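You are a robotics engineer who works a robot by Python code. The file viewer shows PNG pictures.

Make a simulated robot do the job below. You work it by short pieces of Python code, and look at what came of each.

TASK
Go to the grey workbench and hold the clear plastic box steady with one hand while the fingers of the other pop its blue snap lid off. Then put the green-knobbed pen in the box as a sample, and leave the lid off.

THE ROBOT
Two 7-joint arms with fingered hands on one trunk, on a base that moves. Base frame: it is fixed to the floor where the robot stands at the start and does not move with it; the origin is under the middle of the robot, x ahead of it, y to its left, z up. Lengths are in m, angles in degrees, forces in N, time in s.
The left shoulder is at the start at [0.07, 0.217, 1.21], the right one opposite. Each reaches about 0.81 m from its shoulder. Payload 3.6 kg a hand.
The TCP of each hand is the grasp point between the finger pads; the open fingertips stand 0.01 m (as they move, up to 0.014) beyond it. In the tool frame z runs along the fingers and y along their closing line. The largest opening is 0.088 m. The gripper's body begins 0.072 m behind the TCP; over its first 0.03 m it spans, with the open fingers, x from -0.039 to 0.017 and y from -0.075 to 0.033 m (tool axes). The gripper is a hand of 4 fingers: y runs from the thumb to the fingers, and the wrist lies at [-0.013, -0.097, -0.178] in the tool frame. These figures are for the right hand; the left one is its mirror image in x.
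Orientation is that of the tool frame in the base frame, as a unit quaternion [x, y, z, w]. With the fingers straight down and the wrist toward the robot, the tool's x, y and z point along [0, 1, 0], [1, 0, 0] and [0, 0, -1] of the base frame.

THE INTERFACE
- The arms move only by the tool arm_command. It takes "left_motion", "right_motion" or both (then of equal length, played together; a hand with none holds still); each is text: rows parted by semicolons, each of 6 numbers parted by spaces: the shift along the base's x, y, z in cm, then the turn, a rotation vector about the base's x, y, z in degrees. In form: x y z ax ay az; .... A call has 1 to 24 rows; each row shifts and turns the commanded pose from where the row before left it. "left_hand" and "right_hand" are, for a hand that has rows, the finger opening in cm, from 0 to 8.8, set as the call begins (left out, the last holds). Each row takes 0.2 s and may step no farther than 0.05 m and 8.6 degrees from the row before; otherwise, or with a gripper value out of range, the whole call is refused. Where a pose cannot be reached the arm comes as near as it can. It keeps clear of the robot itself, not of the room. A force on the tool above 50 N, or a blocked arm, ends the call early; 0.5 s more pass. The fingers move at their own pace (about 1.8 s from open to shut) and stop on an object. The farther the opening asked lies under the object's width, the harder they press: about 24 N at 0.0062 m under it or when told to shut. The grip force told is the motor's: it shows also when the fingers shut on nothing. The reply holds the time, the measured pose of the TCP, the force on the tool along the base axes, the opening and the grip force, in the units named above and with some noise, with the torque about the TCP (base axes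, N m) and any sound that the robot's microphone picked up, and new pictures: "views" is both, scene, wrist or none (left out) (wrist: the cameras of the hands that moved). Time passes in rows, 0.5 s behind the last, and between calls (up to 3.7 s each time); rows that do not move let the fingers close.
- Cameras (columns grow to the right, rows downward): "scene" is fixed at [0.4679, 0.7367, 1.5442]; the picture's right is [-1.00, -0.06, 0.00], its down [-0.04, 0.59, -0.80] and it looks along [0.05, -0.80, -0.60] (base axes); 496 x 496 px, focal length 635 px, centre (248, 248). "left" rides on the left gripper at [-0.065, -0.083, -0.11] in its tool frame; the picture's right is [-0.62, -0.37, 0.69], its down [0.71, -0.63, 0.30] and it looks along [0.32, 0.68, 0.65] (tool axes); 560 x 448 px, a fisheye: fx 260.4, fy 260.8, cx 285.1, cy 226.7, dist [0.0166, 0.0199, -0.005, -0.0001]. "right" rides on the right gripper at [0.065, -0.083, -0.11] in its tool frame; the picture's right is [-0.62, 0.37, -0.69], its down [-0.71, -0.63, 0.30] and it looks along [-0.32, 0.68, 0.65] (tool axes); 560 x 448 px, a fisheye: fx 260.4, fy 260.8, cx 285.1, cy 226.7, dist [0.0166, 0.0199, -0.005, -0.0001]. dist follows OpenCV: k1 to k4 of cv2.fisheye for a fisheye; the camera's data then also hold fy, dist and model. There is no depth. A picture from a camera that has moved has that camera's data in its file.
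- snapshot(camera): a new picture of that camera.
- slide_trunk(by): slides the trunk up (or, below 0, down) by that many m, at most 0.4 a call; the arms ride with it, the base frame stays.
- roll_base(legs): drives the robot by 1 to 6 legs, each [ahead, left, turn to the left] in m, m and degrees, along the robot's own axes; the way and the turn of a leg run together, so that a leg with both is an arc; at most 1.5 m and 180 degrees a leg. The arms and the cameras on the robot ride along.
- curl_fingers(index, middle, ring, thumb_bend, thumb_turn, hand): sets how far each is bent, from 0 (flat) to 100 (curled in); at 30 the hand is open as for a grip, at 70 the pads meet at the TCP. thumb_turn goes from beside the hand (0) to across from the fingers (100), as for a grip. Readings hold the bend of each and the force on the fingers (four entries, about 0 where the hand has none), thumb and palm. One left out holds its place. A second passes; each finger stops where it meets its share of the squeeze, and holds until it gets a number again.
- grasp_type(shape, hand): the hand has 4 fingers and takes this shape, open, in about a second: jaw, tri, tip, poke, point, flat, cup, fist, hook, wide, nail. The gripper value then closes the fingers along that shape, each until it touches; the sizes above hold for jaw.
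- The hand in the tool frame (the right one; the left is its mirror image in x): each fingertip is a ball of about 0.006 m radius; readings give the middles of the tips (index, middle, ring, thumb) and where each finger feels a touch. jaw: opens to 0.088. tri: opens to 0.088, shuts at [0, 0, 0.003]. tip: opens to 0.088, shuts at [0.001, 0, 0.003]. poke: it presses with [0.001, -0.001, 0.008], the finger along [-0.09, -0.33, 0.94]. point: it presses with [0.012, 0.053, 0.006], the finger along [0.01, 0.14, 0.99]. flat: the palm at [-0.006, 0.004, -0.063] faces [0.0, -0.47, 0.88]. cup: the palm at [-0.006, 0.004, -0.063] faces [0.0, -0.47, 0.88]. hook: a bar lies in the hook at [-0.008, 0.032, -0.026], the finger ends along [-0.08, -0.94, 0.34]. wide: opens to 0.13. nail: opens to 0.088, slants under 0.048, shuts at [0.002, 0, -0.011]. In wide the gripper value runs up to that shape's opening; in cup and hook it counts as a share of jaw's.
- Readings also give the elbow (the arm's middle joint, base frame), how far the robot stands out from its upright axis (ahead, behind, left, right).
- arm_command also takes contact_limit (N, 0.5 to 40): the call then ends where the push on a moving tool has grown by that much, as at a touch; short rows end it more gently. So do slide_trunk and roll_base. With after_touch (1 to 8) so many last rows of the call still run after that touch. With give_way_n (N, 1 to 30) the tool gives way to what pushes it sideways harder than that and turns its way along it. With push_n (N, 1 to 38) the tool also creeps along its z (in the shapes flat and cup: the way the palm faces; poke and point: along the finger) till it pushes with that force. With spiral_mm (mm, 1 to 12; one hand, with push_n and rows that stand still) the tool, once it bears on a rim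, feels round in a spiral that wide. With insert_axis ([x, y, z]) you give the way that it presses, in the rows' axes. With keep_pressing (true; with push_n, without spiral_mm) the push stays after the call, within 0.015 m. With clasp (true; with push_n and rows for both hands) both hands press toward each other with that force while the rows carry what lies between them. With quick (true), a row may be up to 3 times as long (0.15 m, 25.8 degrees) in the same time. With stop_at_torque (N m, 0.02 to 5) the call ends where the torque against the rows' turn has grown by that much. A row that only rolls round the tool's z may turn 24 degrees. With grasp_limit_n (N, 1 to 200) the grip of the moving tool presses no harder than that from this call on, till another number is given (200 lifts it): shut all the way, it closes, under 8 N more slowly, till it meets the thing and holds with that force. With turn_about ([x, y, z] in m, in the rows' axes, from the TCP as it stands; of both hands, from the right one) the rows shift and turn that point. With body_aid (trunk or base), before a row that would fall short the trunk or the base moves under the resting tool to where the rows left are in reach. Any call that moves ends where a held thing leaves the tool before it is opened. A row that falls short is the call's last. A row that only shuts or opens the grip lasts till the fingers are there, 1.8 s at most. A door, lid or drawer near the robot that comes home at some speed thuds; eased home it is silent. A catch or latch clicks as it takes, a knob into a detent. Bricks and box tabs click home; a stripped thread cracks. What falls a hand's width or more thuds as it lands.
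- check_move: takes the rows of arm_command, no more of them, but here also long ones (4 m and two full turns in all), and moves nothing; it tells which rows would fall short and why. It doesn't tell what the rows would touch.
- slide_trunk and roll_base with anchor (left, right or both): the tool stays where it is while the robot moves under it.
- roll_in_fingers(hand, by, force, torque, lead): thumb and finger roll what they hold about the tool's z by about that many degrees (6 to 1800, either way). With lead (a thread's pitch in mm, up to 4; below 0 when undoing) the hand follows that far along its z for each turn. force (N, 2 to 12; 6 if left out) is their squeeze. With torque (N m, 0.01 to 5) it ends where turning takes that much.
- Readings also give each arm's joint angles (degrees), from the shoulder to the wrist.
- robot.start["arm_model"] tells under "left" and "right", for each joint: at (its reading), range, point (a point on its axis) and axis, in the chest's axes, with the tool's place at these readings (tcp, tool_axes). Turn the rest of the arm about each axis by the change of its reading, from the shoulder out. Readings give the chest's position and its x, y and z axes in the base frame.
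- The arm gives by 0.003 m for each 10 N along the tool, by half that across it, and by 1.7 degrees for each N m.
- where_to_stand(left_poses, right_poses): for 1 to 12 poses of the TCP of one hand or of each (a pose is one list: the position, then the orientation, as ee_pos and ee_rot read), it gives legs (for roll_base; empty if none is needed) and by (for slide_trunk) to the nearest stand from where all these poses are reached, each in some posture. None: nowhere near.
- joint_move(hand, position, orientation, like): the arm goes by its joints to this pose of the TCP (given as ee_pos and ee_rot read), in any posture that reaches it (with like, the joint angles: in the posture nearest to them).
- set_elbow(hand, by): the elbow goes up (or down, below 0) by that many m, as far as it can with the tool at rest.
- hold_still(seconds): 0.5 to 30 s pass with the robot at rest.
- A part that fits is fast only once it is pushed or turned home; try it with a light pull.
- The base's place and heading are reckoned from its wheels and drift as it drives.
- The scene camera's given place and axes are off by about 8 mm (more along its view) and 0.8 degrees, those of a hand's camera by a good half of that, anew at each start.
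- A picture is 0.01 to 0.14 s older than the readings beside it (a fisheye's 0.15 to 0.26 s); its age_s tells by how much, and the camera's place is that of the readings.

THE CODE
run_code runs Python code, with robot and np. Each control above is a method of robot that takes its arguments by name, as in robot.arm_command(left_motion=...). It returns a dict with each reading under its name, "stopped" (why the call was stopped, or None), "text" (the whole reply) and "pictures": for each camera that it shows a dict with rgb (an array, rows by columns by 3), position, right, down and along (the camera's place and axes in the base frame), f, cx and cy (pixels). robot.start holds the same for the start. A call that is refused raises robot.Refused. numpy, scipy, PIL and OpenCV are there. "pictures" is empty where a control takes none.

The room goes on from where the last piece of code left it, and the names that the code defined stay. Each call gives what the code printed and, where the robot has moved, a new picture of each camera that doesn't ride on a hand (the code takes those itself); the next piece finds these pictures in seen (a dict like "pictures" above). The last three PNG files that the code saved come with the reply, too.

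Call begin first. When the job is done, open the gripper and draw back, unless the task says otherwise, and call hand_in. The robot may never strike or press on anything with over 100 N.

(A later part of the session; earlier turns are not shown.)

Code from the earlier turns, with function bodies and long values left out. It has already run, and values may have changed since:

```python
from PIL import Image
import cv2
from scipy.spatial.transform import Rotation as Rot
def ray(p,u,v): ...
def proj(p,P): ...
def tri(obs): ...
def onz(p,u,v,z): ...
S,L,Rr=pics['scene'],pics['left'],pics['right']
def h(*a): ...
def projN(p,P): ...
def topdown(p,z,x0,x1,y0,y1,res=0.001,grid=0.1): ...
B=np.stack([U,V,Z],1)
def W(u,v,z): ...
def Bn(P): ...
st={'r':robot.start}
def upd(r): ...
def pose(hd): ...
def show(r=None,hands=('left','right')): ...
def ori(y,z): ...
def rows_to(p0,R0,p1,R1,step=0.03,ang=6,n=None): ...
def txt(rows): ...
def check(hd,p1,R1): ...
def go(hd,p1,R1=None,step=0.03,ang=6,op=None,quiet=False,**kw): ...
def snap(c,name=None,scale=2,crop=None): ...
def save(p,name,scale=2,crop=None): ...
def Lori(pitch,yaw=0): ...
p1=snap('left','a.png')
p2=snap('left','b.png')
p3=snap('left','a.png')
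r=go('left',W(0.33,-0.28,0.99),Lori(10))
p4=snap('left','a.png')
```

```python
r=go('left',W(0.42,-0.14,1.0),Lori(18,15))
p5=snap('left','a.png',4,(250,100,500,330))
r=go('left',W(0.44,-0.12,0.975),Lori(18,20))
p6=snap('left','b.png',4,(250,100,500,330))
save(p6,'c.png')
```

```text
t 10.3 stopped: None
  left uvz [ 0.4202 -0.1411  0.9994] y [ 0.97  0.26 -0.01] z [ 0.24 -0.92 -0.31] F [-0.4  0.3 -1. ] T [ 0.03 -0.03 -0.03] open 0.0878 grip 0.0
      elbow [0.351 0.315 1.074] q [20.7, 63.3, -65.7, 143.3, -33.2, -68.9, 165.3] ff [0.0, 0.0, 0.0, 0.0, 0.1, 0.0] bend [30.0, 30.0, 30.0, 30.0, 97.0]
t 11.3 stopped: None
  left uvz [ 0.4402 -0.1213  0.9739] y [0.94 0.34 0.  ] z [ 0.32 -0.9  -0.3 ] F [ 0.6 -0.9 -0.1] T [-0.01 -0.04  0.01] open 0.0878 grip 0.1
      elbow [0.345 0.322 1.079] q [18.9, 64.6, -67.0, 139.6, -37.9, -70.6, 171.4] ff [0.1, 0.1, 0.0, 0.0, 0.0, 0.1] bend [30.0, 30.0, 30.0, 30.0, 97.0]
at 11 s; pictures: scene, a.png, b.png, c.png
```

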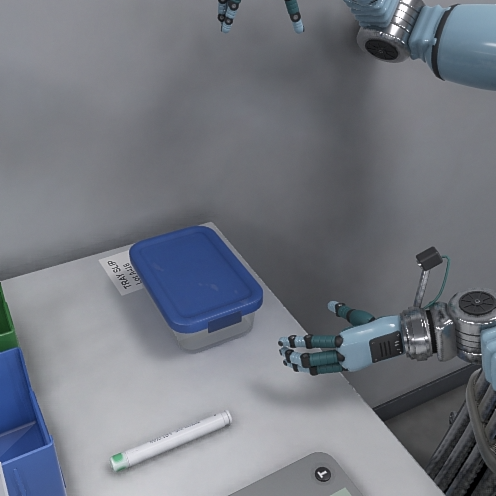

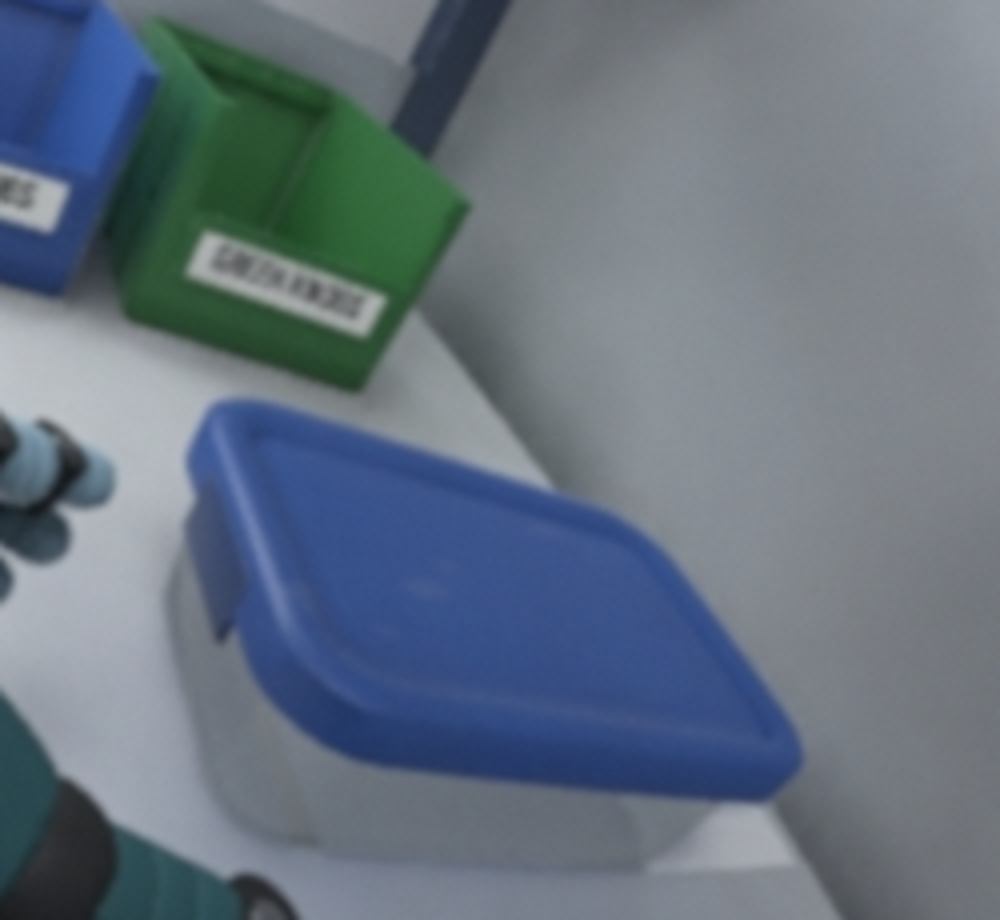

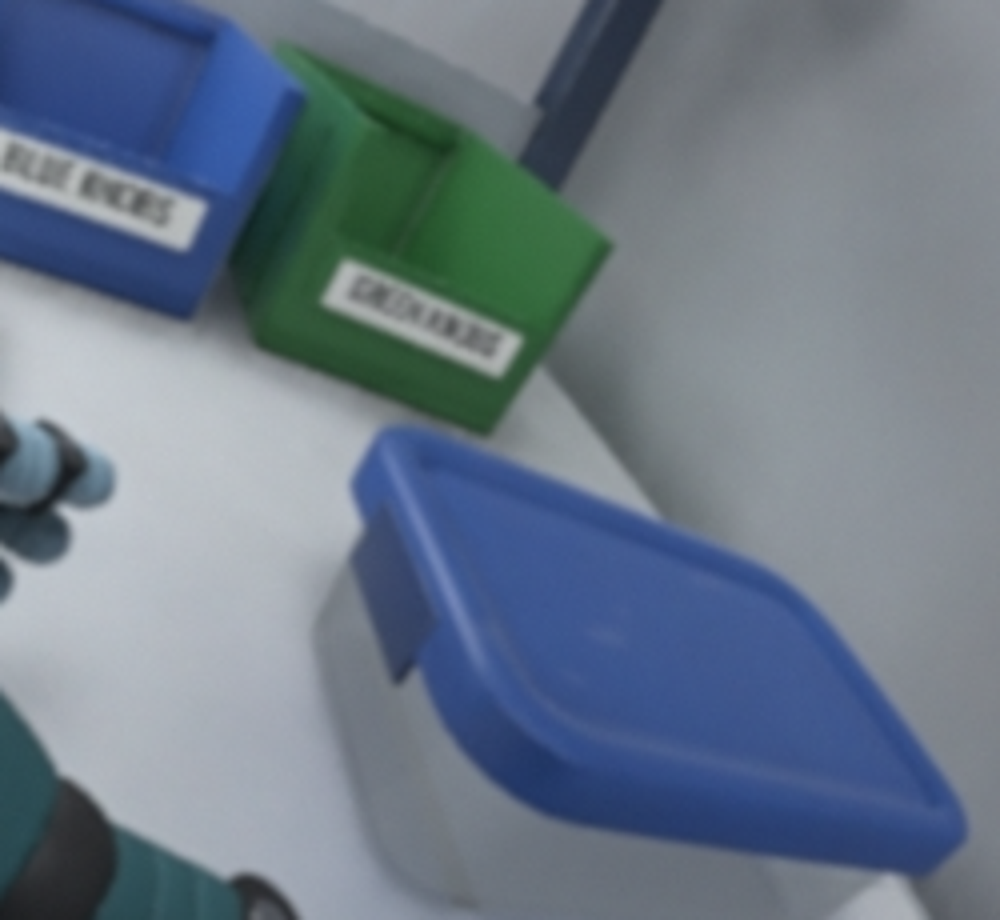

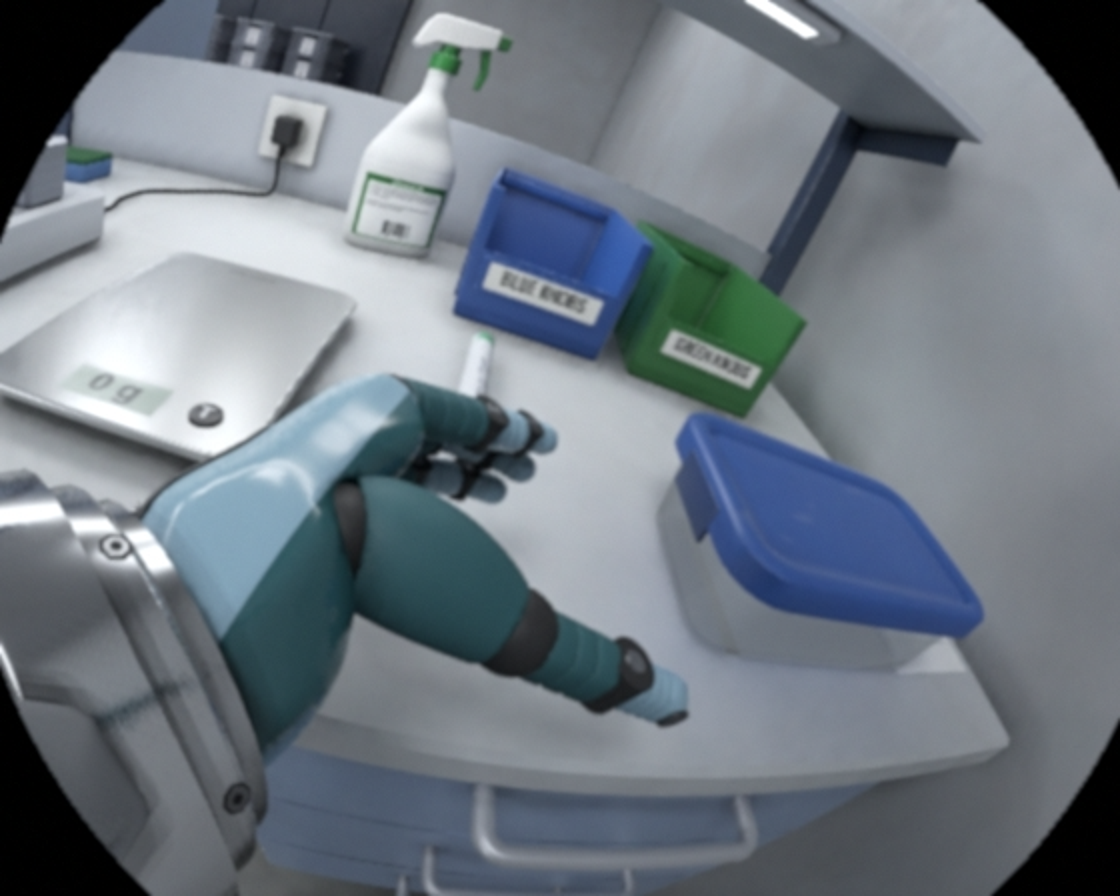

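```python
from scipy.optimize import least_squares
from scipy.spatial import ConvexHull
def lidmask(p,seed):
    im=cv2.resize(p['rgb'],None,fx=4,fy=4,interpolation=cv2.INTER_CUBIC).astype(float)
    s=(im[...,2]-im[...,0])
    s=cv2.GaussianBlur(s,(0,0),2)
    su,sv=int(seed[0]*4),int(seed[1]*4)
    thr=0.5*(np.median(s[sv-20:sv+20,su-20:su+20])+6)
    n,lab=cv2.connectedComponents((s>thr).astype(np.uint8))
    m=(lab==lab[sv,su]).astype(np.uint8)
    c=max(cv2.findContours(m,cv2.RETR_EXTERNAL,cv2.CHAIN_APPROX_NONE)[0],key=len)[:,0,:]
    return (c[::12]+0.5)/4-0.5
def rrect(a,b,r,n=8):
    pts=[]
    for k,(sx,sy) in enumerate([(1,1),(-1,1),(-1,-1),(1,-1)]):
        t=np.linspace(0,np.pi/2,n)+k*np.pi/2
        pts.append(np.stack([sx*(a-r)+r*np.cos(t),sy*(b-r)+r*np.sin(t)],1))
    P=np.concatenate(pts); out=[]
    for i in range(len(P)):
        q=P[(i+1)%len(P)]
        if (i+1)%n==0: out+= [P[i]+(q-P[i])*s for s in np.linspace(0,1,10,endpoint=False)]
        else: out.append(P[i])
    return np.array(out)
def ring(cu,cv_,yaw,a,b,r,z):
    P=rrect(a,b,r); c,s=np.cos(yaw),np.sin(yaw)
    return (B@np.stack([cu+c*P[:,0]-s*P[:,1],cv_+s*P[:,0]+c*P[:,1],np.full(len(P),z)])).T
def adj(p,e):
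    M=np.stack([p['right'],p['down'],p['along']],1); M2=M@Rot.from_rotvec(e[3:]).as_matrix()
    q=dict(p); q['position']=np.array(p['position'])+M@e[:3]; q['right'],q['down'],q['along']=M2.T
    return q
def sdist(poly,pts):
    A=poly;Bq=np.roll(poly,-1,0);d=Bq-A
    t=np.clip(((pts[:,None]-A)*d).sum(-1)/((d*d).sum(-1)+1e-12),0,1)
    D=np.linalg.norm(pts[:,None]-(A+t[...,None]*d),axis=-1).min(1)
    from matplotlib.path import Path
    return D*np.where(Path(poly).contains_points(pts),-1,1)
try:
    import matplotlib
except Exception as ex:
    print('no mpl')
    def sdist(poly,pts):
        c=poly.astype(np.float32).reshape(-1,1,2)
        A=poly;Bq=np.roll(poly,-1,0);d=Bq-A
        t=np.clip(((pts[:,None]-A)*d).sum(-1)/((d*d).sum(-1)+1e-12),0,1)
        D=np.linalg.norm(pts[:,None]-(A+t[...,None]*d),axis=-1).min(1)
        return D*np.array([-1 if cv2.pointPolygonTest(c,(float(x),float(y)),False)>0 else 1 for x,y in pts])
views=[('S',S),('L',L),('R',Rr),('L',p1),('L',p2),('L',p5),('L',p6)]
cont=[lidmask(p,proj(p,W(0.525,-0.295,0.975))) for _,p in views]
def sil(p,x):
    cu,cv_,yaw,a,b,r,z0,z1=x[:8]
    rs=[projN(p,ring(cu,cv_,yaw,a-d,b-d,r-d,z)) for d,z in [(0,z0),(0,z1-0.004),(0.0012,z1-0.0012),(0.004,z1)]]
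    P=np.concatenate(rs); return P[ConvexHull(P).vertices]
feat={'corner':[(0,422,444),(1,1075,205),(2,377,585),(3,1071,559),(4,1023,612),(6,1008,741)],
'T':[(0,646,947),(1,899,661),(3,520,769),(4,286,769),(6,205,414)],
'pg':[(0,232,922),(1,773,494),(2,91,176),(3,572,529)]}
names=list(feat); f0=np.concatenate([tri([(views[i][1],u/2-.25,v/2-.25) for i,u,v in feat[n]])[0] for n in names])
def E(x): return {'S':x[8:14],'L':x[14:20],'R':x[20:26]}
def res(x):
    e=E(x); out=[]
    ps=[adj(p,e[k]) for k,p in views]
    for p,c in zip(ps,cont): out.append(sdist(sil(p,x),c)*0.5)
    for j,n in enumerate(names):
        for i,u,v in feat[n]: out.append((proj(ps[i],x[26+3*j:29+3*j])-np.array([u/2-.25,v/2-.25]))*1.0)
    for k,s in (('S',1),('L',0.55),('R',0.55)): out.append(e[k][:3]/(0.006*s)); out.append(e[k][3:]/(np.radians(0.6)*s))
    return np.concatenate(out)
x0=np.r_[0.525,-0.295,0,0.066,0.1,0.025,0.96,0.977,np.zeros(18),f0]
sol=least_squares(res,x0,loss='soft_l1',f_scale=0.5,x_scale=0.005,diff_step=None)
X=sol.x; print(X[:8],np.degrees(X[2])); print(E(X)); print([ (n,Bn(X[26+3*j:29+3*j])) for j,n in enumerate(names)]); print(np.sqrt(np.mean(sol.fun**2)))
EE=E(X)
tiles=[]
for (k,p),c in zip(views,cont):
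    q=adj(p,EE[k]); s=sil(q,X); cen=s.mean(0); im=cv2.resize(p['rgb'],None,fx=4,fy=4,interpolation=cv2.INTER_CUBIC)
    cv2.polylines(im,[((s+.5)*4).astype(np.int32)],True,(255,255,0),1)
    im=np.pad(im,((400,400),(400,400),(0,0))); cx,cy=(cen*4+400).astype(int); tiles.append(cv2.resize(im[cy-360:cy+360,cx-360:cx+360],(400,400),interpolation=cv2.INTER_AREA))
tiles.append(tiles[0]*0)
Image.fromarray(np.vstack([np.hstack(tiles[:4]),np.hstack(tiles[4:])])).save('a.png')
pp,RR=pose('left')
for t in st['r']['left_fingertips']: print(proj(p6,pp+RR.apply(t))*2, proj(adj(p6,EE['L']),pp+RR.apply(t))*2)
```

```text
no mpl
[ 0.5341 -0.3023  0.0018  0.069   0.1043  0.0297  0.9433  0.9616] 0.10144734386422438
{'S': array([-0.0189,  0.0048,  0.0078, -0.0017, -0.0029, -0.0064]), 'L': array([-0.0006,  0.0028,  0.0055,  0.0059,  0.0029,  0.0039]), 'R': array([-0.0028,  0.    ,  0.0084, -0.0003,  0.0003, -0.001 ])}
[('corner', array([ 0.4153, -0.5031,  0.8864])), ('T', array([0.5293, 0.0394, 0.91  ])), ('pg', array([ 0.7281, -0.0883,  0.9012]))]
0.47833384942889773
[548.8444 438.5585] [548.3376 433.0454]
[523.7563 466.7499] [522.5384 462.4808]
[496.9831 491.7088] [495.0155 488.4537]
[673.3993 705.7242] [680.6675 708.4868]
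at 11 s; pictures: a.png
```

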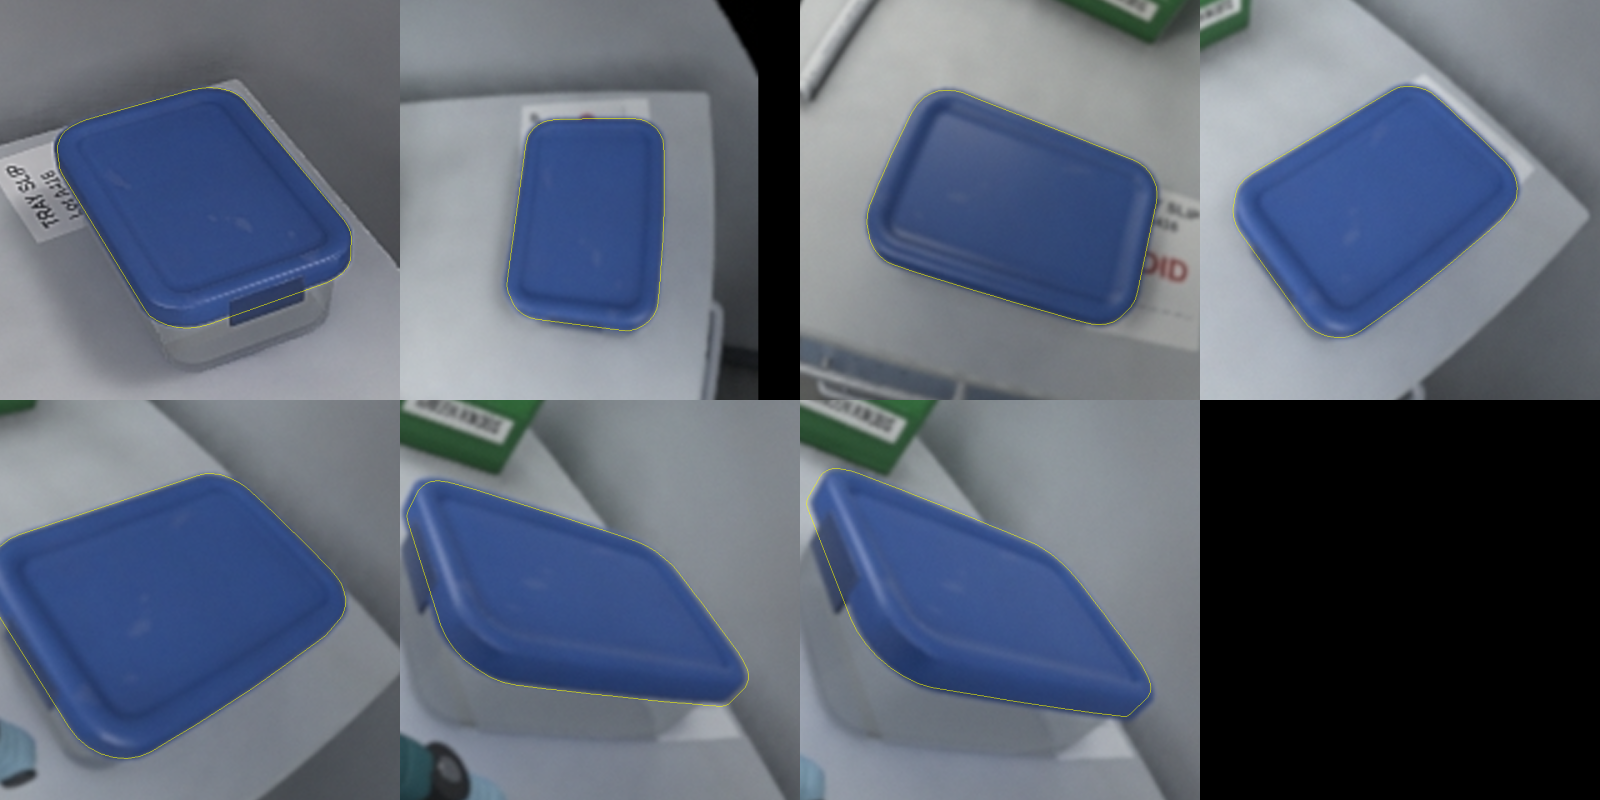

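```python
r=go('left',W(0.50,-0.12,1.04),Lori(30,5))
def tips(r,hd):
    t=np.array(r[hd+'_fingertips']); print(hd,r[hd+'_shape'],'bend',r[hd+'_bend'],'open',r[hd+'_opening'],'tips',t.tolist())
r=upd(robot.grasp_type(shape='wide',hand='left')); tips(r,'left')
pw=snap('left','a.png')
r=upd(robot.curl_fingers(hand='left',index=10,middle=10,ring=10,thumb_bend=10)); tips(r,'left')
r=upd(robot.curl_fingers(hand='left',index=0,middle=0,ring=0,thumb_bend=0)); tips(r,'left')
pw=snap('left','b.png')
r=upd(robot.curl_fingers(hand='left',index=20,middle=20,ring=20,thumb_bend=20)); tips(r,'left')
r=upd(robot.grasp_type(shape='wide',hand='left')); tips(r,'left')
print(r['text'])
```

```text
t 12.8 stopped: None
  left uvz [ 0.5009 -0.1195  1.0413] y [1.   0.09 0.  ] z [ 0.08 -0.86 -0.5 ] F [ 0.9  0.3 -0.1] T [-0.   -0.04  0.  ] open 0.0875 grip 0.0
      elbow [0.359 0.353 1.164] q [35.7, 80.8, -55.0, 140.1, 7.6, -47.0, 146.1] ff [0.1, 0.0, 0.0, 0.0, 0.1, 0.1] bend [30.0, 30.0, 30.0, 30.0, 97.0]
left wide bend [14.0, 17.0, 13.0, 0.0, 100.0] open 0.1243 tips [[-0.005, 0.0682, -0.0089], [0.0096, 0.0695, -0.0103], [0.0228, 0.07, -0.0136], [0.0012, -0.0698, -0.0116]]
left fingers bend [9.0, 10.0, 10.0, 14.0, 100.0] open 0.1186 tips [[-0.0077, 0.0716, -0.011], [0.0096, 0.077, -0.0056], [0.0262, 0.0733, -0.0109], [0.0116, -0.0593, -0.0049]]
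left fingers bend [0.0, 0.0, 0.0, 11.0, 100.0] open 0.1316 tips [[-0.0098, 0.081, -0.0201], [0.0096, 0.089, -0.0161], [0.028, 0.0822, -0.0196], [0.0123, -0.0644, -0.0086]]
left fingers bend [21.0, 19.0, 20.0, 10.0, 100.0] open 0.1009 tips [[-0.0072, 0.06, -0.0031], [0.0086, 0.0651, -0.0003], [0.0234, 0.063, -0.0041], [0.0118, -0.0552, -0.0031]]
left wide bend [14.0, 15.0, 13.0, 0.0, 100.0] open 0.1291 tips [[-0.0053, 0.0704, -0.0121], [0.0098, 0.0713, -0.0101], [0.0229, 0.0701, -0.012], [-0.0005, -0.0713, -0.0135]]
clock: 19.0
left_ee_pos: [0.4886, 0.1588, 1.0422]
left_ee_rot: [0.391, 0.774, -0.224, 0.445]
left_wrist_force: [0.1, -0.9, 0.4]
left_ft_torque: [0.02, 0.01, -0.04]
left_opening: 0.1291
left_grip_force: 0.1
left_shape: wide
left_bend: [14.0, 15.0, 13.0, 0.0, 100.0]
left_finger forces: [0.1, 0.0, 0.0, 0.1, 0.0, 0.0]
left_fingertips: [[-0.0053, 0.0704, -0.0121], [0.0098, 0.0713, -0.0101], [0.0229, 0.0701, -0.012], [-0.0005, -0.0713, -0.0135]]
left_joint angles: [35.6, 81.0, -54.9, 140.3, 7.4, -47.1, 146.3]
left_elbow: [0.1222, 0.4892, 1.1654]
right_ee_pos: [0.5193, -0.145, 1.2673]
right_ee_rot: [0.707, 0.707, 0.0, 0.0]
right_wrist_force: [0.1, -0.4, -1.7]
right_ft_torque: [0.02, 0.02, 0.01]
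right_opening: 0.0877
right_grip_force: 0.1
right_shape: jaw
right_bend: [30.0, 30.0, 30.0, 30.0, 97.0]
right_finger forces: [0.0, 0.1, 0.1, 0.0, 0.0, 0.1]
right_fingertips: [[0.0051, 0.0495, 0.0022], [-0.0092, 0.0504, 0.0027], [-0.0227, 0.0503, 0.0003], [0.0, -0.0497, 0.001]]
right_joint angles: [84.9, 33.0, -40.7, 101.0, 57.2, -115.2, 45.1]
right_elbow: [0.312, -0.3511, 1.2108]
trunk travel left (down, up): [-0.7, 0.24]
robot x, y, heading: [-0.0012, -0.0008, -0.1]
stands out: [0.583, 0.321, 0.555, 0.43]
chest position: [-0.0006, 0.0009, 1.2099]
chest axes: [[1.0, 0.0, 0.0], [0.0, 1.0, 0.0], [0.0, 0.0, 1.0]]
at 19 s; pictures: scene, a.png, b.png
```

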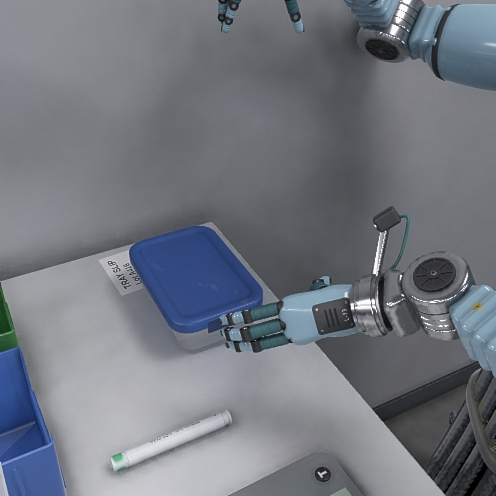

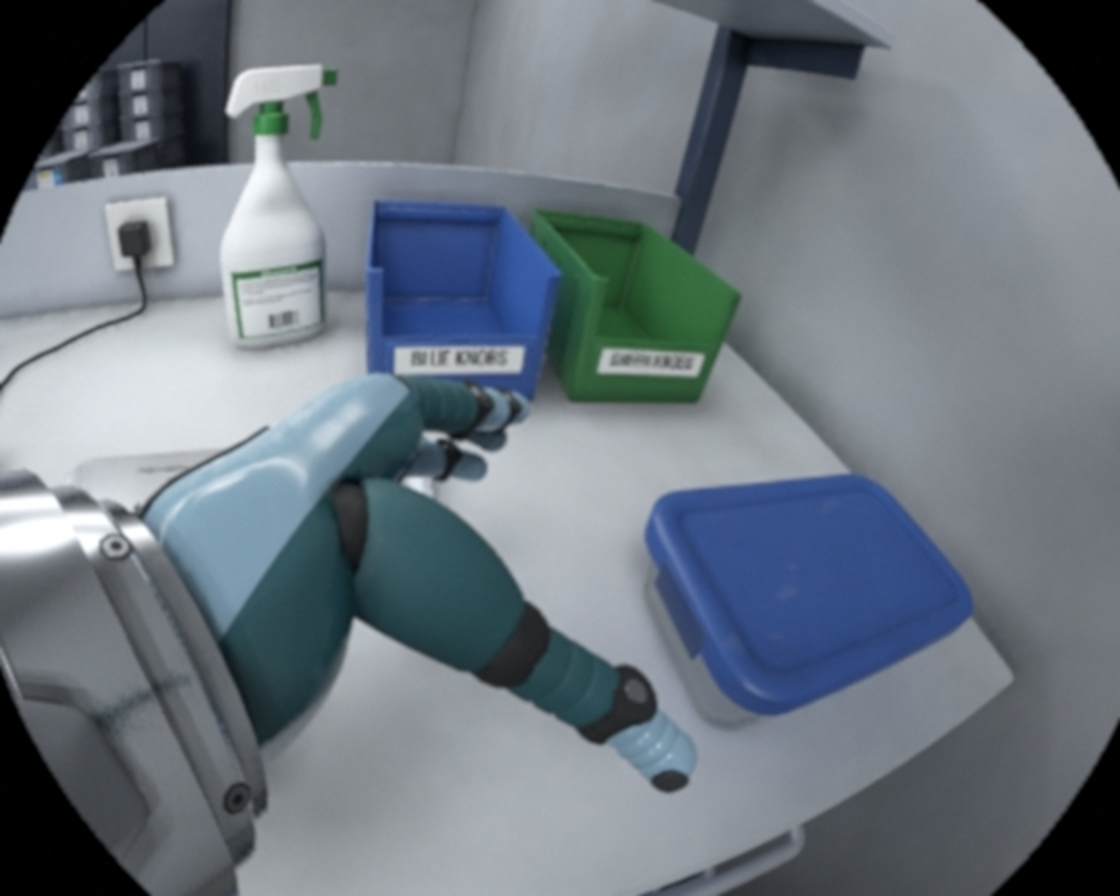

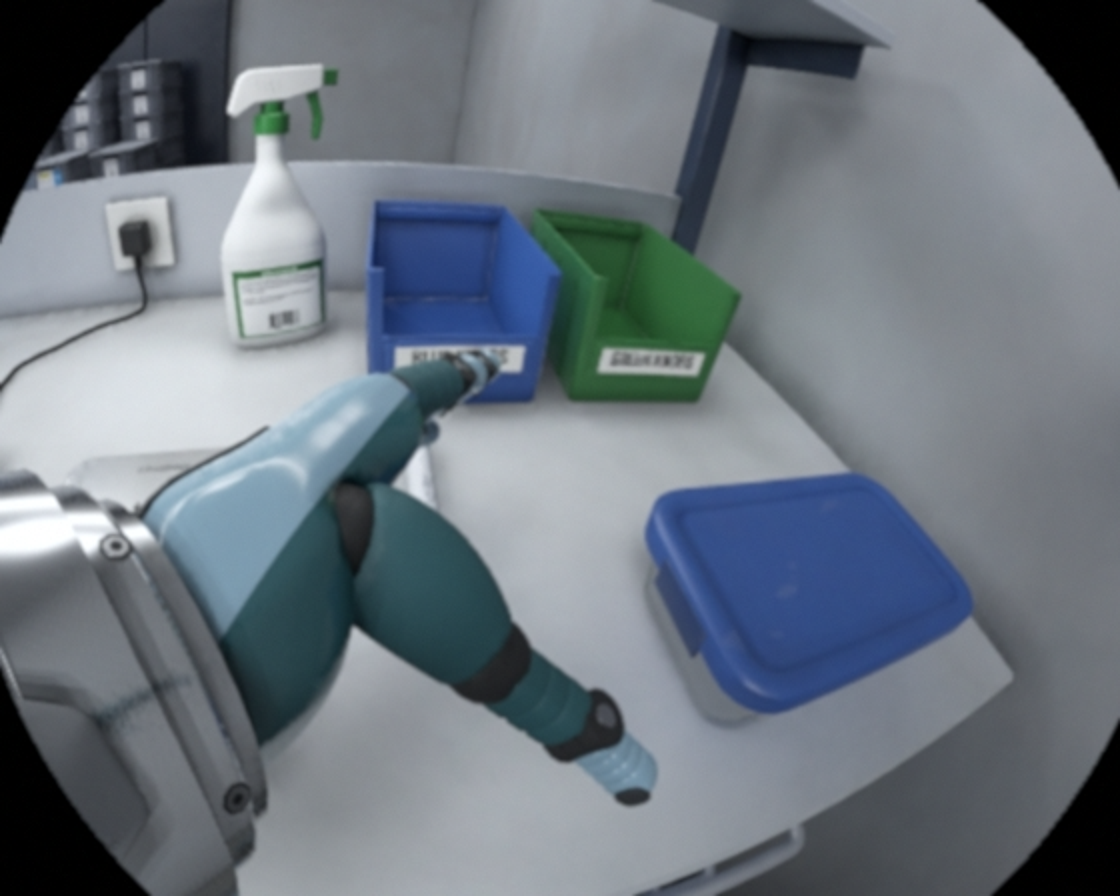

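```python
def tipsW(hd,r=None):
    r=r or st['r']; return np.array([Bn(np.array(r[hd+'_ee_pos'])+Rot.from_quat(r[hd+'_ee_rot']).apply(t)) for t in r[hd+'_fingertips']])
r=upd(robot.grasp_type(shape='poke',hand='left')); tips(r,'left')
r=go('left',W(0.50,-0.12,1.0),Lori(65,5))
r=go('left',W(0.50,-0.12,0.935),Lori(65,5))
print(tipsW('left'))
r=go('left',W(0.50,-0.12,0.885),step=0.003,contact_limit=2)
print(tipsW('left')); print(r['text'][:300])
pt=snap('left','a.png'); ps=snap('scene')
```

```text
left poke bend [67.0, 91.0, 93.0, 100.0, 94.0] open 0.0 tips [[-0.0021, 0.0042, 0.004], [0.0082, -0.0028, -0.0365], [0.0214, -0.0058, -0.0434], [-0.0091, 0.0009, -0.0322]]
t 22.3 stopped: None
  left uvz [ 0.4991 -0.1202  0.999 ] y [1.   0.09 0.  ] z [ 0.04 -0.42 -0.91] F [ 0.3 -0.9 -0.1] T [ 0.02 -0.01 -0.04] open 0.0 grip 0.0
      elbow [0.403 0.28  1.125] q [51.2, 61.9, -61.0, 132.6, 31.6, -83.2, 109.7] ff [0.0, 0.0, 0.0, 0.1, 0.0, 0.0] bend [71.0, 93.0, 95.0, 100.0, 100.0]
t 23.3 stopped: None
  left uvz [ 0.5014 -0.1202  0.936 ] y [ 1.    0.09 -0.  ] z [ 0.04 -0.43 -0.9 ] F [0.  0.2 0.1] T [-0.01 -0.01  0.  ] open 0.0 grip 0.0
      elbow [0.393 0.283 1.104] q [44.1, 61.0, -65.1, 128.4, 21.7, -75.9, 113.0] ff [0.1, 0.0, 0.1, 0.0, 0.0, 0.0] bend [71.0, 93.0, 95.0, 100.0, 100.0]
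[[ 0.5026 -0.1234  0.9344]
 [ 0.4964 -0.096   0.9688]
 [ 0.4931 -0.082   0.9682]
 [ 0.4978 -0.11    0.9689]]
t 26.1 stopped: stopped in row 12 (left hand): the force on the tool changed by as much as was asked; the commanded pose now lies on the row's line, as far along as the tool got
  left uvz [ 0.4998 -0.1197  0.9086] y [ 1.    0.08 -0.  ] z [ 0.03 -0.43 -0.9 ] F [ 0.5 -0.1  0.4] T [ 0.02 -0.01 -0.01] open 0.0 grip 0.1
      elbow [0.392 0.282 1.099] q [42.3, 60.2, -67.9, 126.1, 17.6, -73.1, 115.1] ff [0.1, 0.0, 0.0, 0.0, 0.0, 0.0] bend [71.0, 93.0, 95.0, 100.0, 100.0]
[[ 0.499  -0.1221  0.9069]
 [ 0.4949 -0.0955  0.9414]
 [ 0.4916 -0.0815  0.9407]
 [ 0.4963 -0.1095  0.9415]]
clock: 26.1
left_ee_pos: [0.4887, 0.1591, 0.9086]
left_ee_rot: [0.44, 0.871, -0.1, 0.195]
left_wrist_force: [0.5, 0.2, 0.4]
left_ft_torque: [0.02, 0.0, -0.01]
left_opening: 0.0
left_grip_force: 0.1
left_shape: poke
left_bend: [71.0, 93.0, 95.0, 100.0, 100.0]
left_finger forces: [0.1, 0.0, 0.0, 0.0,
at 26 s; pictures: scene, a.png
```

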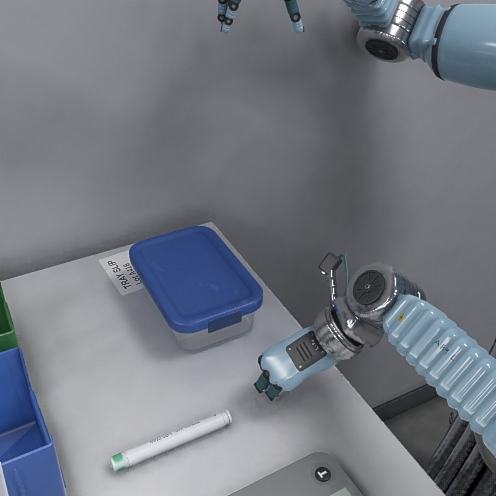

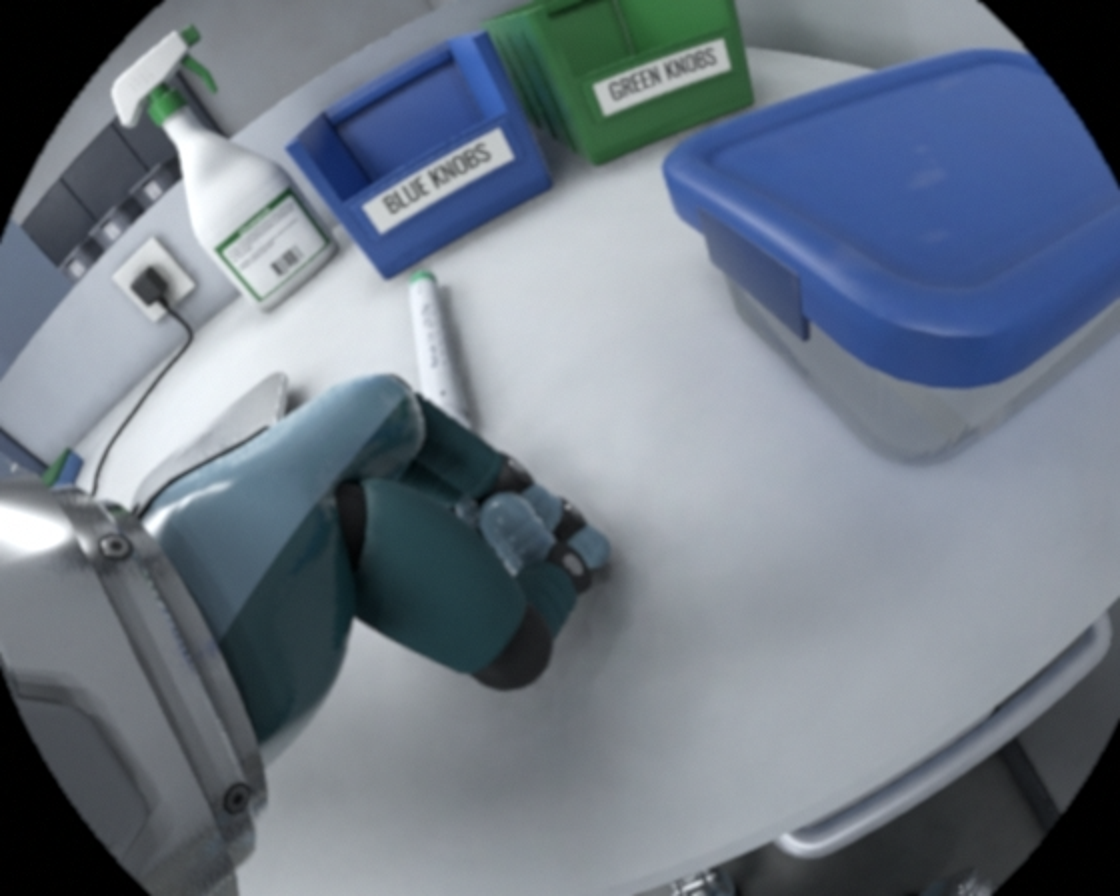

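```python
r=go('left',W(0.50,-0.12,0.895),step=0.002,contact_limit=4)
print(tipsW('left')[0]); 
r=upd(robot.hold_still(seconds=0.6)); show(r,('left',)); print(tipsW('left')[0])
r=go('left',W(0.50,-0.12,1.01),quiet=True)
pa=snap('left')
r=go('left',W(0.53,-0.26,1.01),quiet=True)
pb=snap('left','a.png')
r=go('left',W(0.53,-0.26,0.95),step=0.002,contact_limit=3)
print(tipsW('left')[0])
pc=snap('left','b.png'); ps2=snap('scene')
r=go('left',W(0.53,-0.26,1.01),quiet=True)
```

```text
t 27.3 stopped: stopped in row 3 (left hand): the force on the tool changed by as much as was asked; the commanded pose now lies on the row's line, as far along as the tool got
  left uvz [ 0.4995 -0.1193  0.9084] y [ 1.    0.09 -0.  ] z [ 0.04 -0.43 -0.9 ] F [-0.1  0.3  1.1] T [0.01 0.02 0.  ] open 0.0 grip 0.1
      elbow [0.391 0.283 1.098] q [42.1, 60.3, -67.8, 126.1, 17.5, -73.1, 115.1] ff [1.3, 0.0, 0.1, 0.1, 0.0, 0.0] bend [71.0, 93.0, 95.0, 100.0, 100.0]
   left_touch [[0.0026, 0.0008, 0.0081], None, None, None]
[ 0.4995 -0.1226  0.9071]
t 27.9 stopped: None
  left uvz [ 0.4988 -0.1191  0.9087] y [ 1.    0.09 -0.  ] z [ 0.04 -0.43 -0.9 ] F [-1.   0.7  2.1] T [0. 0. 0.] open 0.0 grip 0.1
      elbow [0.391 0.283 1.098] q [42.1, 60.3, -67.8, 126.1, 17.5, -73.1, 115.1] ff [2.0, 0.0, 0.0, 0.0, 0.0, 0.0] bend [71.0, 93.0, 95.0, 100.0, 100.0]
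   left_touch [[0.0028, 0.0026, 0.0075], None, None, None]
[ 0.499  -0.1222  0.9069]
t 35.0 stopped: stopped in row 20 (left hand): the force on the tool changed by as much as was asked; the commanded pose now lies on the row's line, as far along as the tool got
  left uvz [ 0.5298 -0.2599  0.9741] y [1.   0.09 0.  ] z [ 0.04 -0.42 -0.9 ] F [ 0.6 -1.1  0.7] T [ 0.01  0.02 -0.02] open 0.0 grip 0.0
      elbow [0.423 0.143 1.088] q [58.1, 31.9, -67.0, 102.4, 23.9, -83.5, 106.6] ff [0.5, 0.0, 0.0, 0.1, 0.0, 0.0] bend [71.0, 93.0, 95.0, 100.0, 100.0]
   left_touch [[0.0032, 0.0015, 0.0073], None, None, None]
[ 0.5307 -0.264   0.9724]
at 36 s; pictures: scene, a.png, b.png
```

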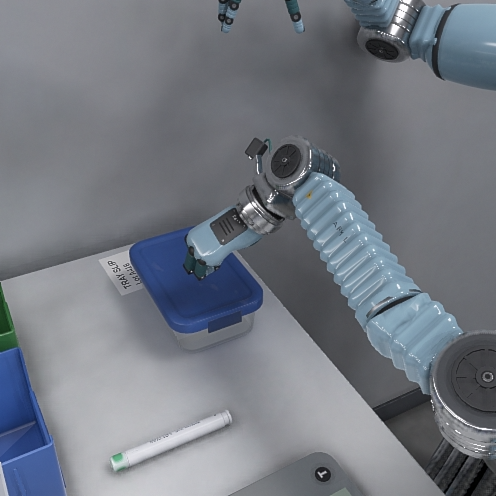

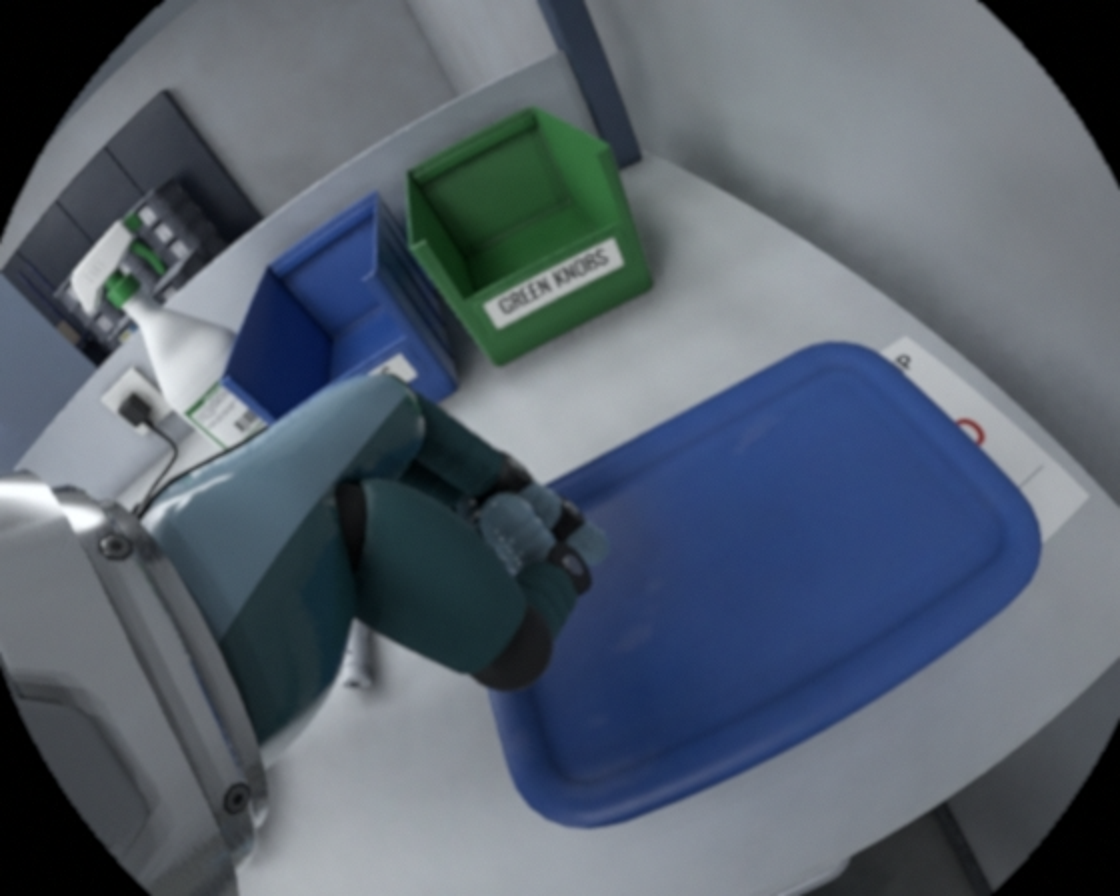

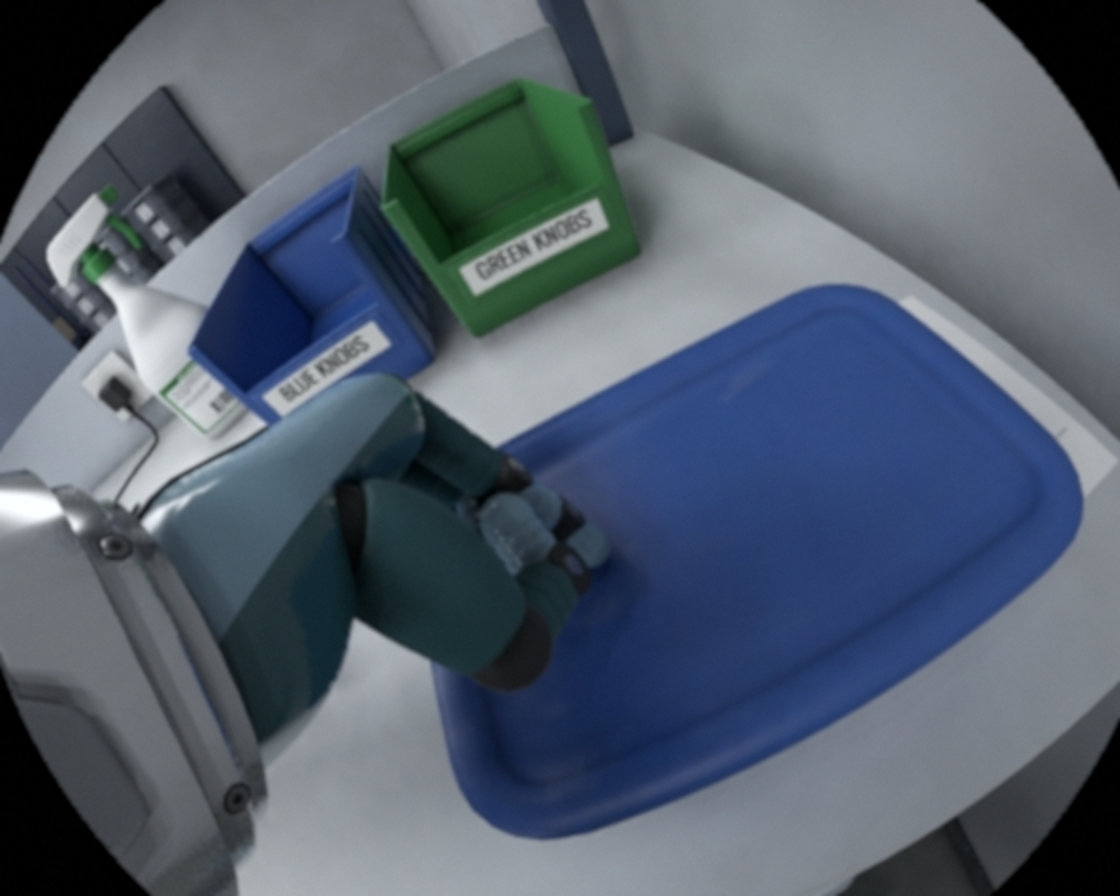

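```python
def edgepts(p,poly,rng=6,step=4,mask=None):
    # sample along polygon, look for strongest red-channel rise outward
    im=cv2.GaussianBlur(p['rgb'].astype(np.float32),(0,0),0.6); cen=poly.mean(0); out=[]
    seg=np.vstack([poly,poly[:1]]); s=np.r_[0,np.cumsum(np.linalg.norm(np.diff(seg,axis=0),axis=1))]
    f=lambda t:np.array([np.interp(t%s[-1],s,seg[:,0]),np.interp(t%s[-1],s,seg[:,1])])
    for t in np.arange(0,s[-1],step):
        a=f(t); d=f(t+1.5)-f(t-1.5); n=np.array([d[1],-d[0]]); n/=np.linalg.norm(n)
        if n@(a-cen)<0:n=-n
        ts=np.arange(-rng,rng+.01,0.25); q=(a+ts[:,None]*n).astype(np.float32)
        if q.min()<2 or q[:,0].max()>im.shape[1]-3 or q[:,1].max()>im.shape[0]-3: continue
        c=cv2.remap(im,q[None,:,0].copy(),q[None,:,1].copy(),cv2.INTER_LINEAR)[0]
        i_,o_=c[:4].mean(0),c[-4:].mean(0)
        if not(i_[2]-i_[0]>35 and i_[2]-i_[1]>28 and abs(o_[2]-o_[0])<24 and o_[0]>i_[0]+35 and abs(o_[1]-o_[0])<12): continue
        g=np.gradient(c[:,0]); k=np.argmax(g)
        if k<4 or k>len(g)-5: continue
        w=np.clip(g[k-4:k+5],0,None); out.append(a+n*(w@ts[k-4:k+5]/w.sum()))
    return np.array(out)
views=[('S',S),('L',L),('R',Rr),('L',p1),('L',p2),('L',p5),('L',p6),('L',pt),('L',pa),('L',pb),('L',pc),('L',p3),('L',p4)]
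feat['pg']+= [(7,422,277)]
feat['paper']=[(0,197,518),(1,908,216),(2,388,383),(9,906,336),(10,910,296)]
feat['corner']+=[(11,731,636),(12,708,574)]
feat['gb']=[(2,333,238),(3,765,388),(4,686,385),(6,745,414),(7,753,103),(9,653,286),(10,639,252),(11,467,357)]
names=list(feat); f0=np.concatenate([tri([(views[i][1],u/2-.25,v/2-.25) for i,u,v in feat[n]])[0] for n in names])
def res(x):
    e=E(x); out=[]
    ps=[adj(p,e[k]) for k,p in views]
    # small per-view pose noise
    nv=x[26+3*len(names):].reshape(-1,6)
    ps=[adj(p,n) if k!='S' else p for (k,_),p,n in zip(views,ps,nv)]
    for p,c in zip(ps,cont):
        if len(c): out.append(sdist(sil(p,x),c)*0.7)
    for j,n in enumerate(names):
        P=x[26+3*j:29+3*j]
        for i,u,v in feat[n]: out.append((proj(ps[i],P)-np.array([u/2-.25,v/2-.25]))*1.0)
        if n in('corner','paper'): out.append([(P[2]-0.9005)/0.0005])
    for k,s in (('S',1),('L',0.55),('R',0.55)): out.append(e[k][:3]/(0.006*s)); out.append(e[k][3:]/(np.radians(0.6)*s))
    out.append((nv[:,:3]/0.0008).ravel()); out.append((nv[:,3:]/np.radians(0.12)).ravel())
    return np.concatenate(out)
x=np.r_[0.53,-0.297,0,0.067,0.102,0.029,0.951,0.968,X[8:26],f0,np.zeros(6*len(views))]
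import time;t0=time.time()
for it,rg in enumerate((9,5)):
    e=E(x); cont=[edgepts(p,sil(adj(p,e[k]),x),rng=rg,step=8) for k,p in views]
    sol=least_squares(res,x,loss='soft_l1',f_scale=1.0,x_scale=0.003,max_nfev=8); x=sol.x
    print([len(c) for c in cont]); print(x[:8],time.time()-t0)
X=x; EE=E(X); print(EE); print([(n,Bn(X[26+3*j:29+3*j])) for j,n in enumerate(names)]); print(np.sqrt(np.mean(sol.fun**2)))
print(X[26+3*len(names):].reshape(-1,6))
```

```text
[44, 37, 46, 45, 54, 43, 43, 19, 59, 83, 100, 17, 24]
[ 0.5313 -0.3004 -0.0003  0.0692  0.1042  0.0291  0.947   0.9661] 13.016325235366821
[38, 37, 46, 45, 56, 48, 45, 31, 62, 78, 100, 14, 18]
[ 0.5292 -0.3016 -0.0012  0.0694  0.1046  0.0296  0.9496  0.9672] 29.29087734222412
{'S': array([-0.0161,  0.0014,  0.0097,  0.0012, -0.0007, -0.0064]), 'L': array([ 0.0002, -0.0002, -0.0008,  0.0043,  0.0029,  0.004 ]), 'R': array([-0.0021,  0.0015,  0.0053, -0.0006, -0.0004, -0.0011])}
[('corner', array([ 0.4101, -0.4961,  0.8989])), ('T', array([0.5245, 0.0395, 0.9167])), ('pg', array([ 0.7212, -0.0875,  0.9109])), ('paper', array([ 0.6218, -0.4749,  0.9018])), ('gb', array([ 0.7883, -0.37  ,  0.9   ]))]
0.6272863461281161
[[-0.     -0.     -0.     -0.     -0.     -0.    ]
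 [ 0.0003  0.0002  0.0001 -0.0011  0.0006  0.0004]
 [ 0.0002  0.0002 -0.0002 -0.0002 -0.0004 -0.0001]
 [-0.0007  0.0009 -0.0002 -0.0006 -0.0003  0.0028]
 [ 0.0002  0.0005 -0.0014 -0.0008  0.0004  0.0001]
 [ 0.0029  0.0017 -0.001  -0.0009  0.0023  0.0002]
 [-0.0003 -0.0003  0.0001  0.0004 -0.0003 -0.0022]
 [-0.0002 -0.0004 -0.      0.0002  0.0002 -0.0011]
 [ 0.0013  0.0011  0.0018 -0.0011 -0.0001  0.0007]
 [-0.0017  0.0003  0.0009 -0.0004 -0.0013  0.0004]
 [ 0.0008 -0.0002  0.0003  0.0001  0.0002 -0.0009]
 [-0.0014 -0.0008  0.0004  0.0007 -0.0016 -0.    ]
 [ 0.     -0.003  -0.0007  0.0029  0.     -0.0001]]
at 36 s; pictures: none, as the robot has not moved
```

```python
def overlay(p,rings,name,crop,scale=4,gain=2.0,pts=()):
    im=p['rgb'].astype(float); m=im[crop[1]:crop[3],crop[0]:crop[2]].mean(); im=np.clip((im-m)*gain+128,0,255).astype(np.uint8)
    im=cv2.resize(im,None,fx=scale,fy=scale,interpolation=cv2.INTER_CUBIC)
    for P,col in rings:
        uv=(projN(p,P)+.5)*scale
        for a in uv: cv2.circle(im,(int(a[0]),int(a[1])),1,col,-1)
    Image.fromarray(im[crop[1]*scale:crop[3]*scale,crop[0]*scale:crop[2]*scale]).save(name)
NV=X[26+3*len(names):].reshape(-1,6)
AV=[adj(adj(p,EE[k]),n) for (k,p),n in zip(views,NV)]
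cu,cvv=X[0],X[1]
rg=[(ring(cu,cvv,0,X[3],X[4],X[5],X[6]),(255,255,0)),(ring(cu,cvv,0,0.055,0.09,0.02,0.9005),(255,0,0)),(ring(cu,cvv,0,0.06,0.095,0.022,0.95),(0,255,0))]
overlay(AV[7],rg,'a.png',(320,20,560,260))
overlay(AV[5],rg,'b.png',(270,180,470,340),5)
overlay(AV[0],rg,'c.png',(115,210,275,370),6)
```

```text
at 36 s; pictures: a.png, b.png, c.png
```

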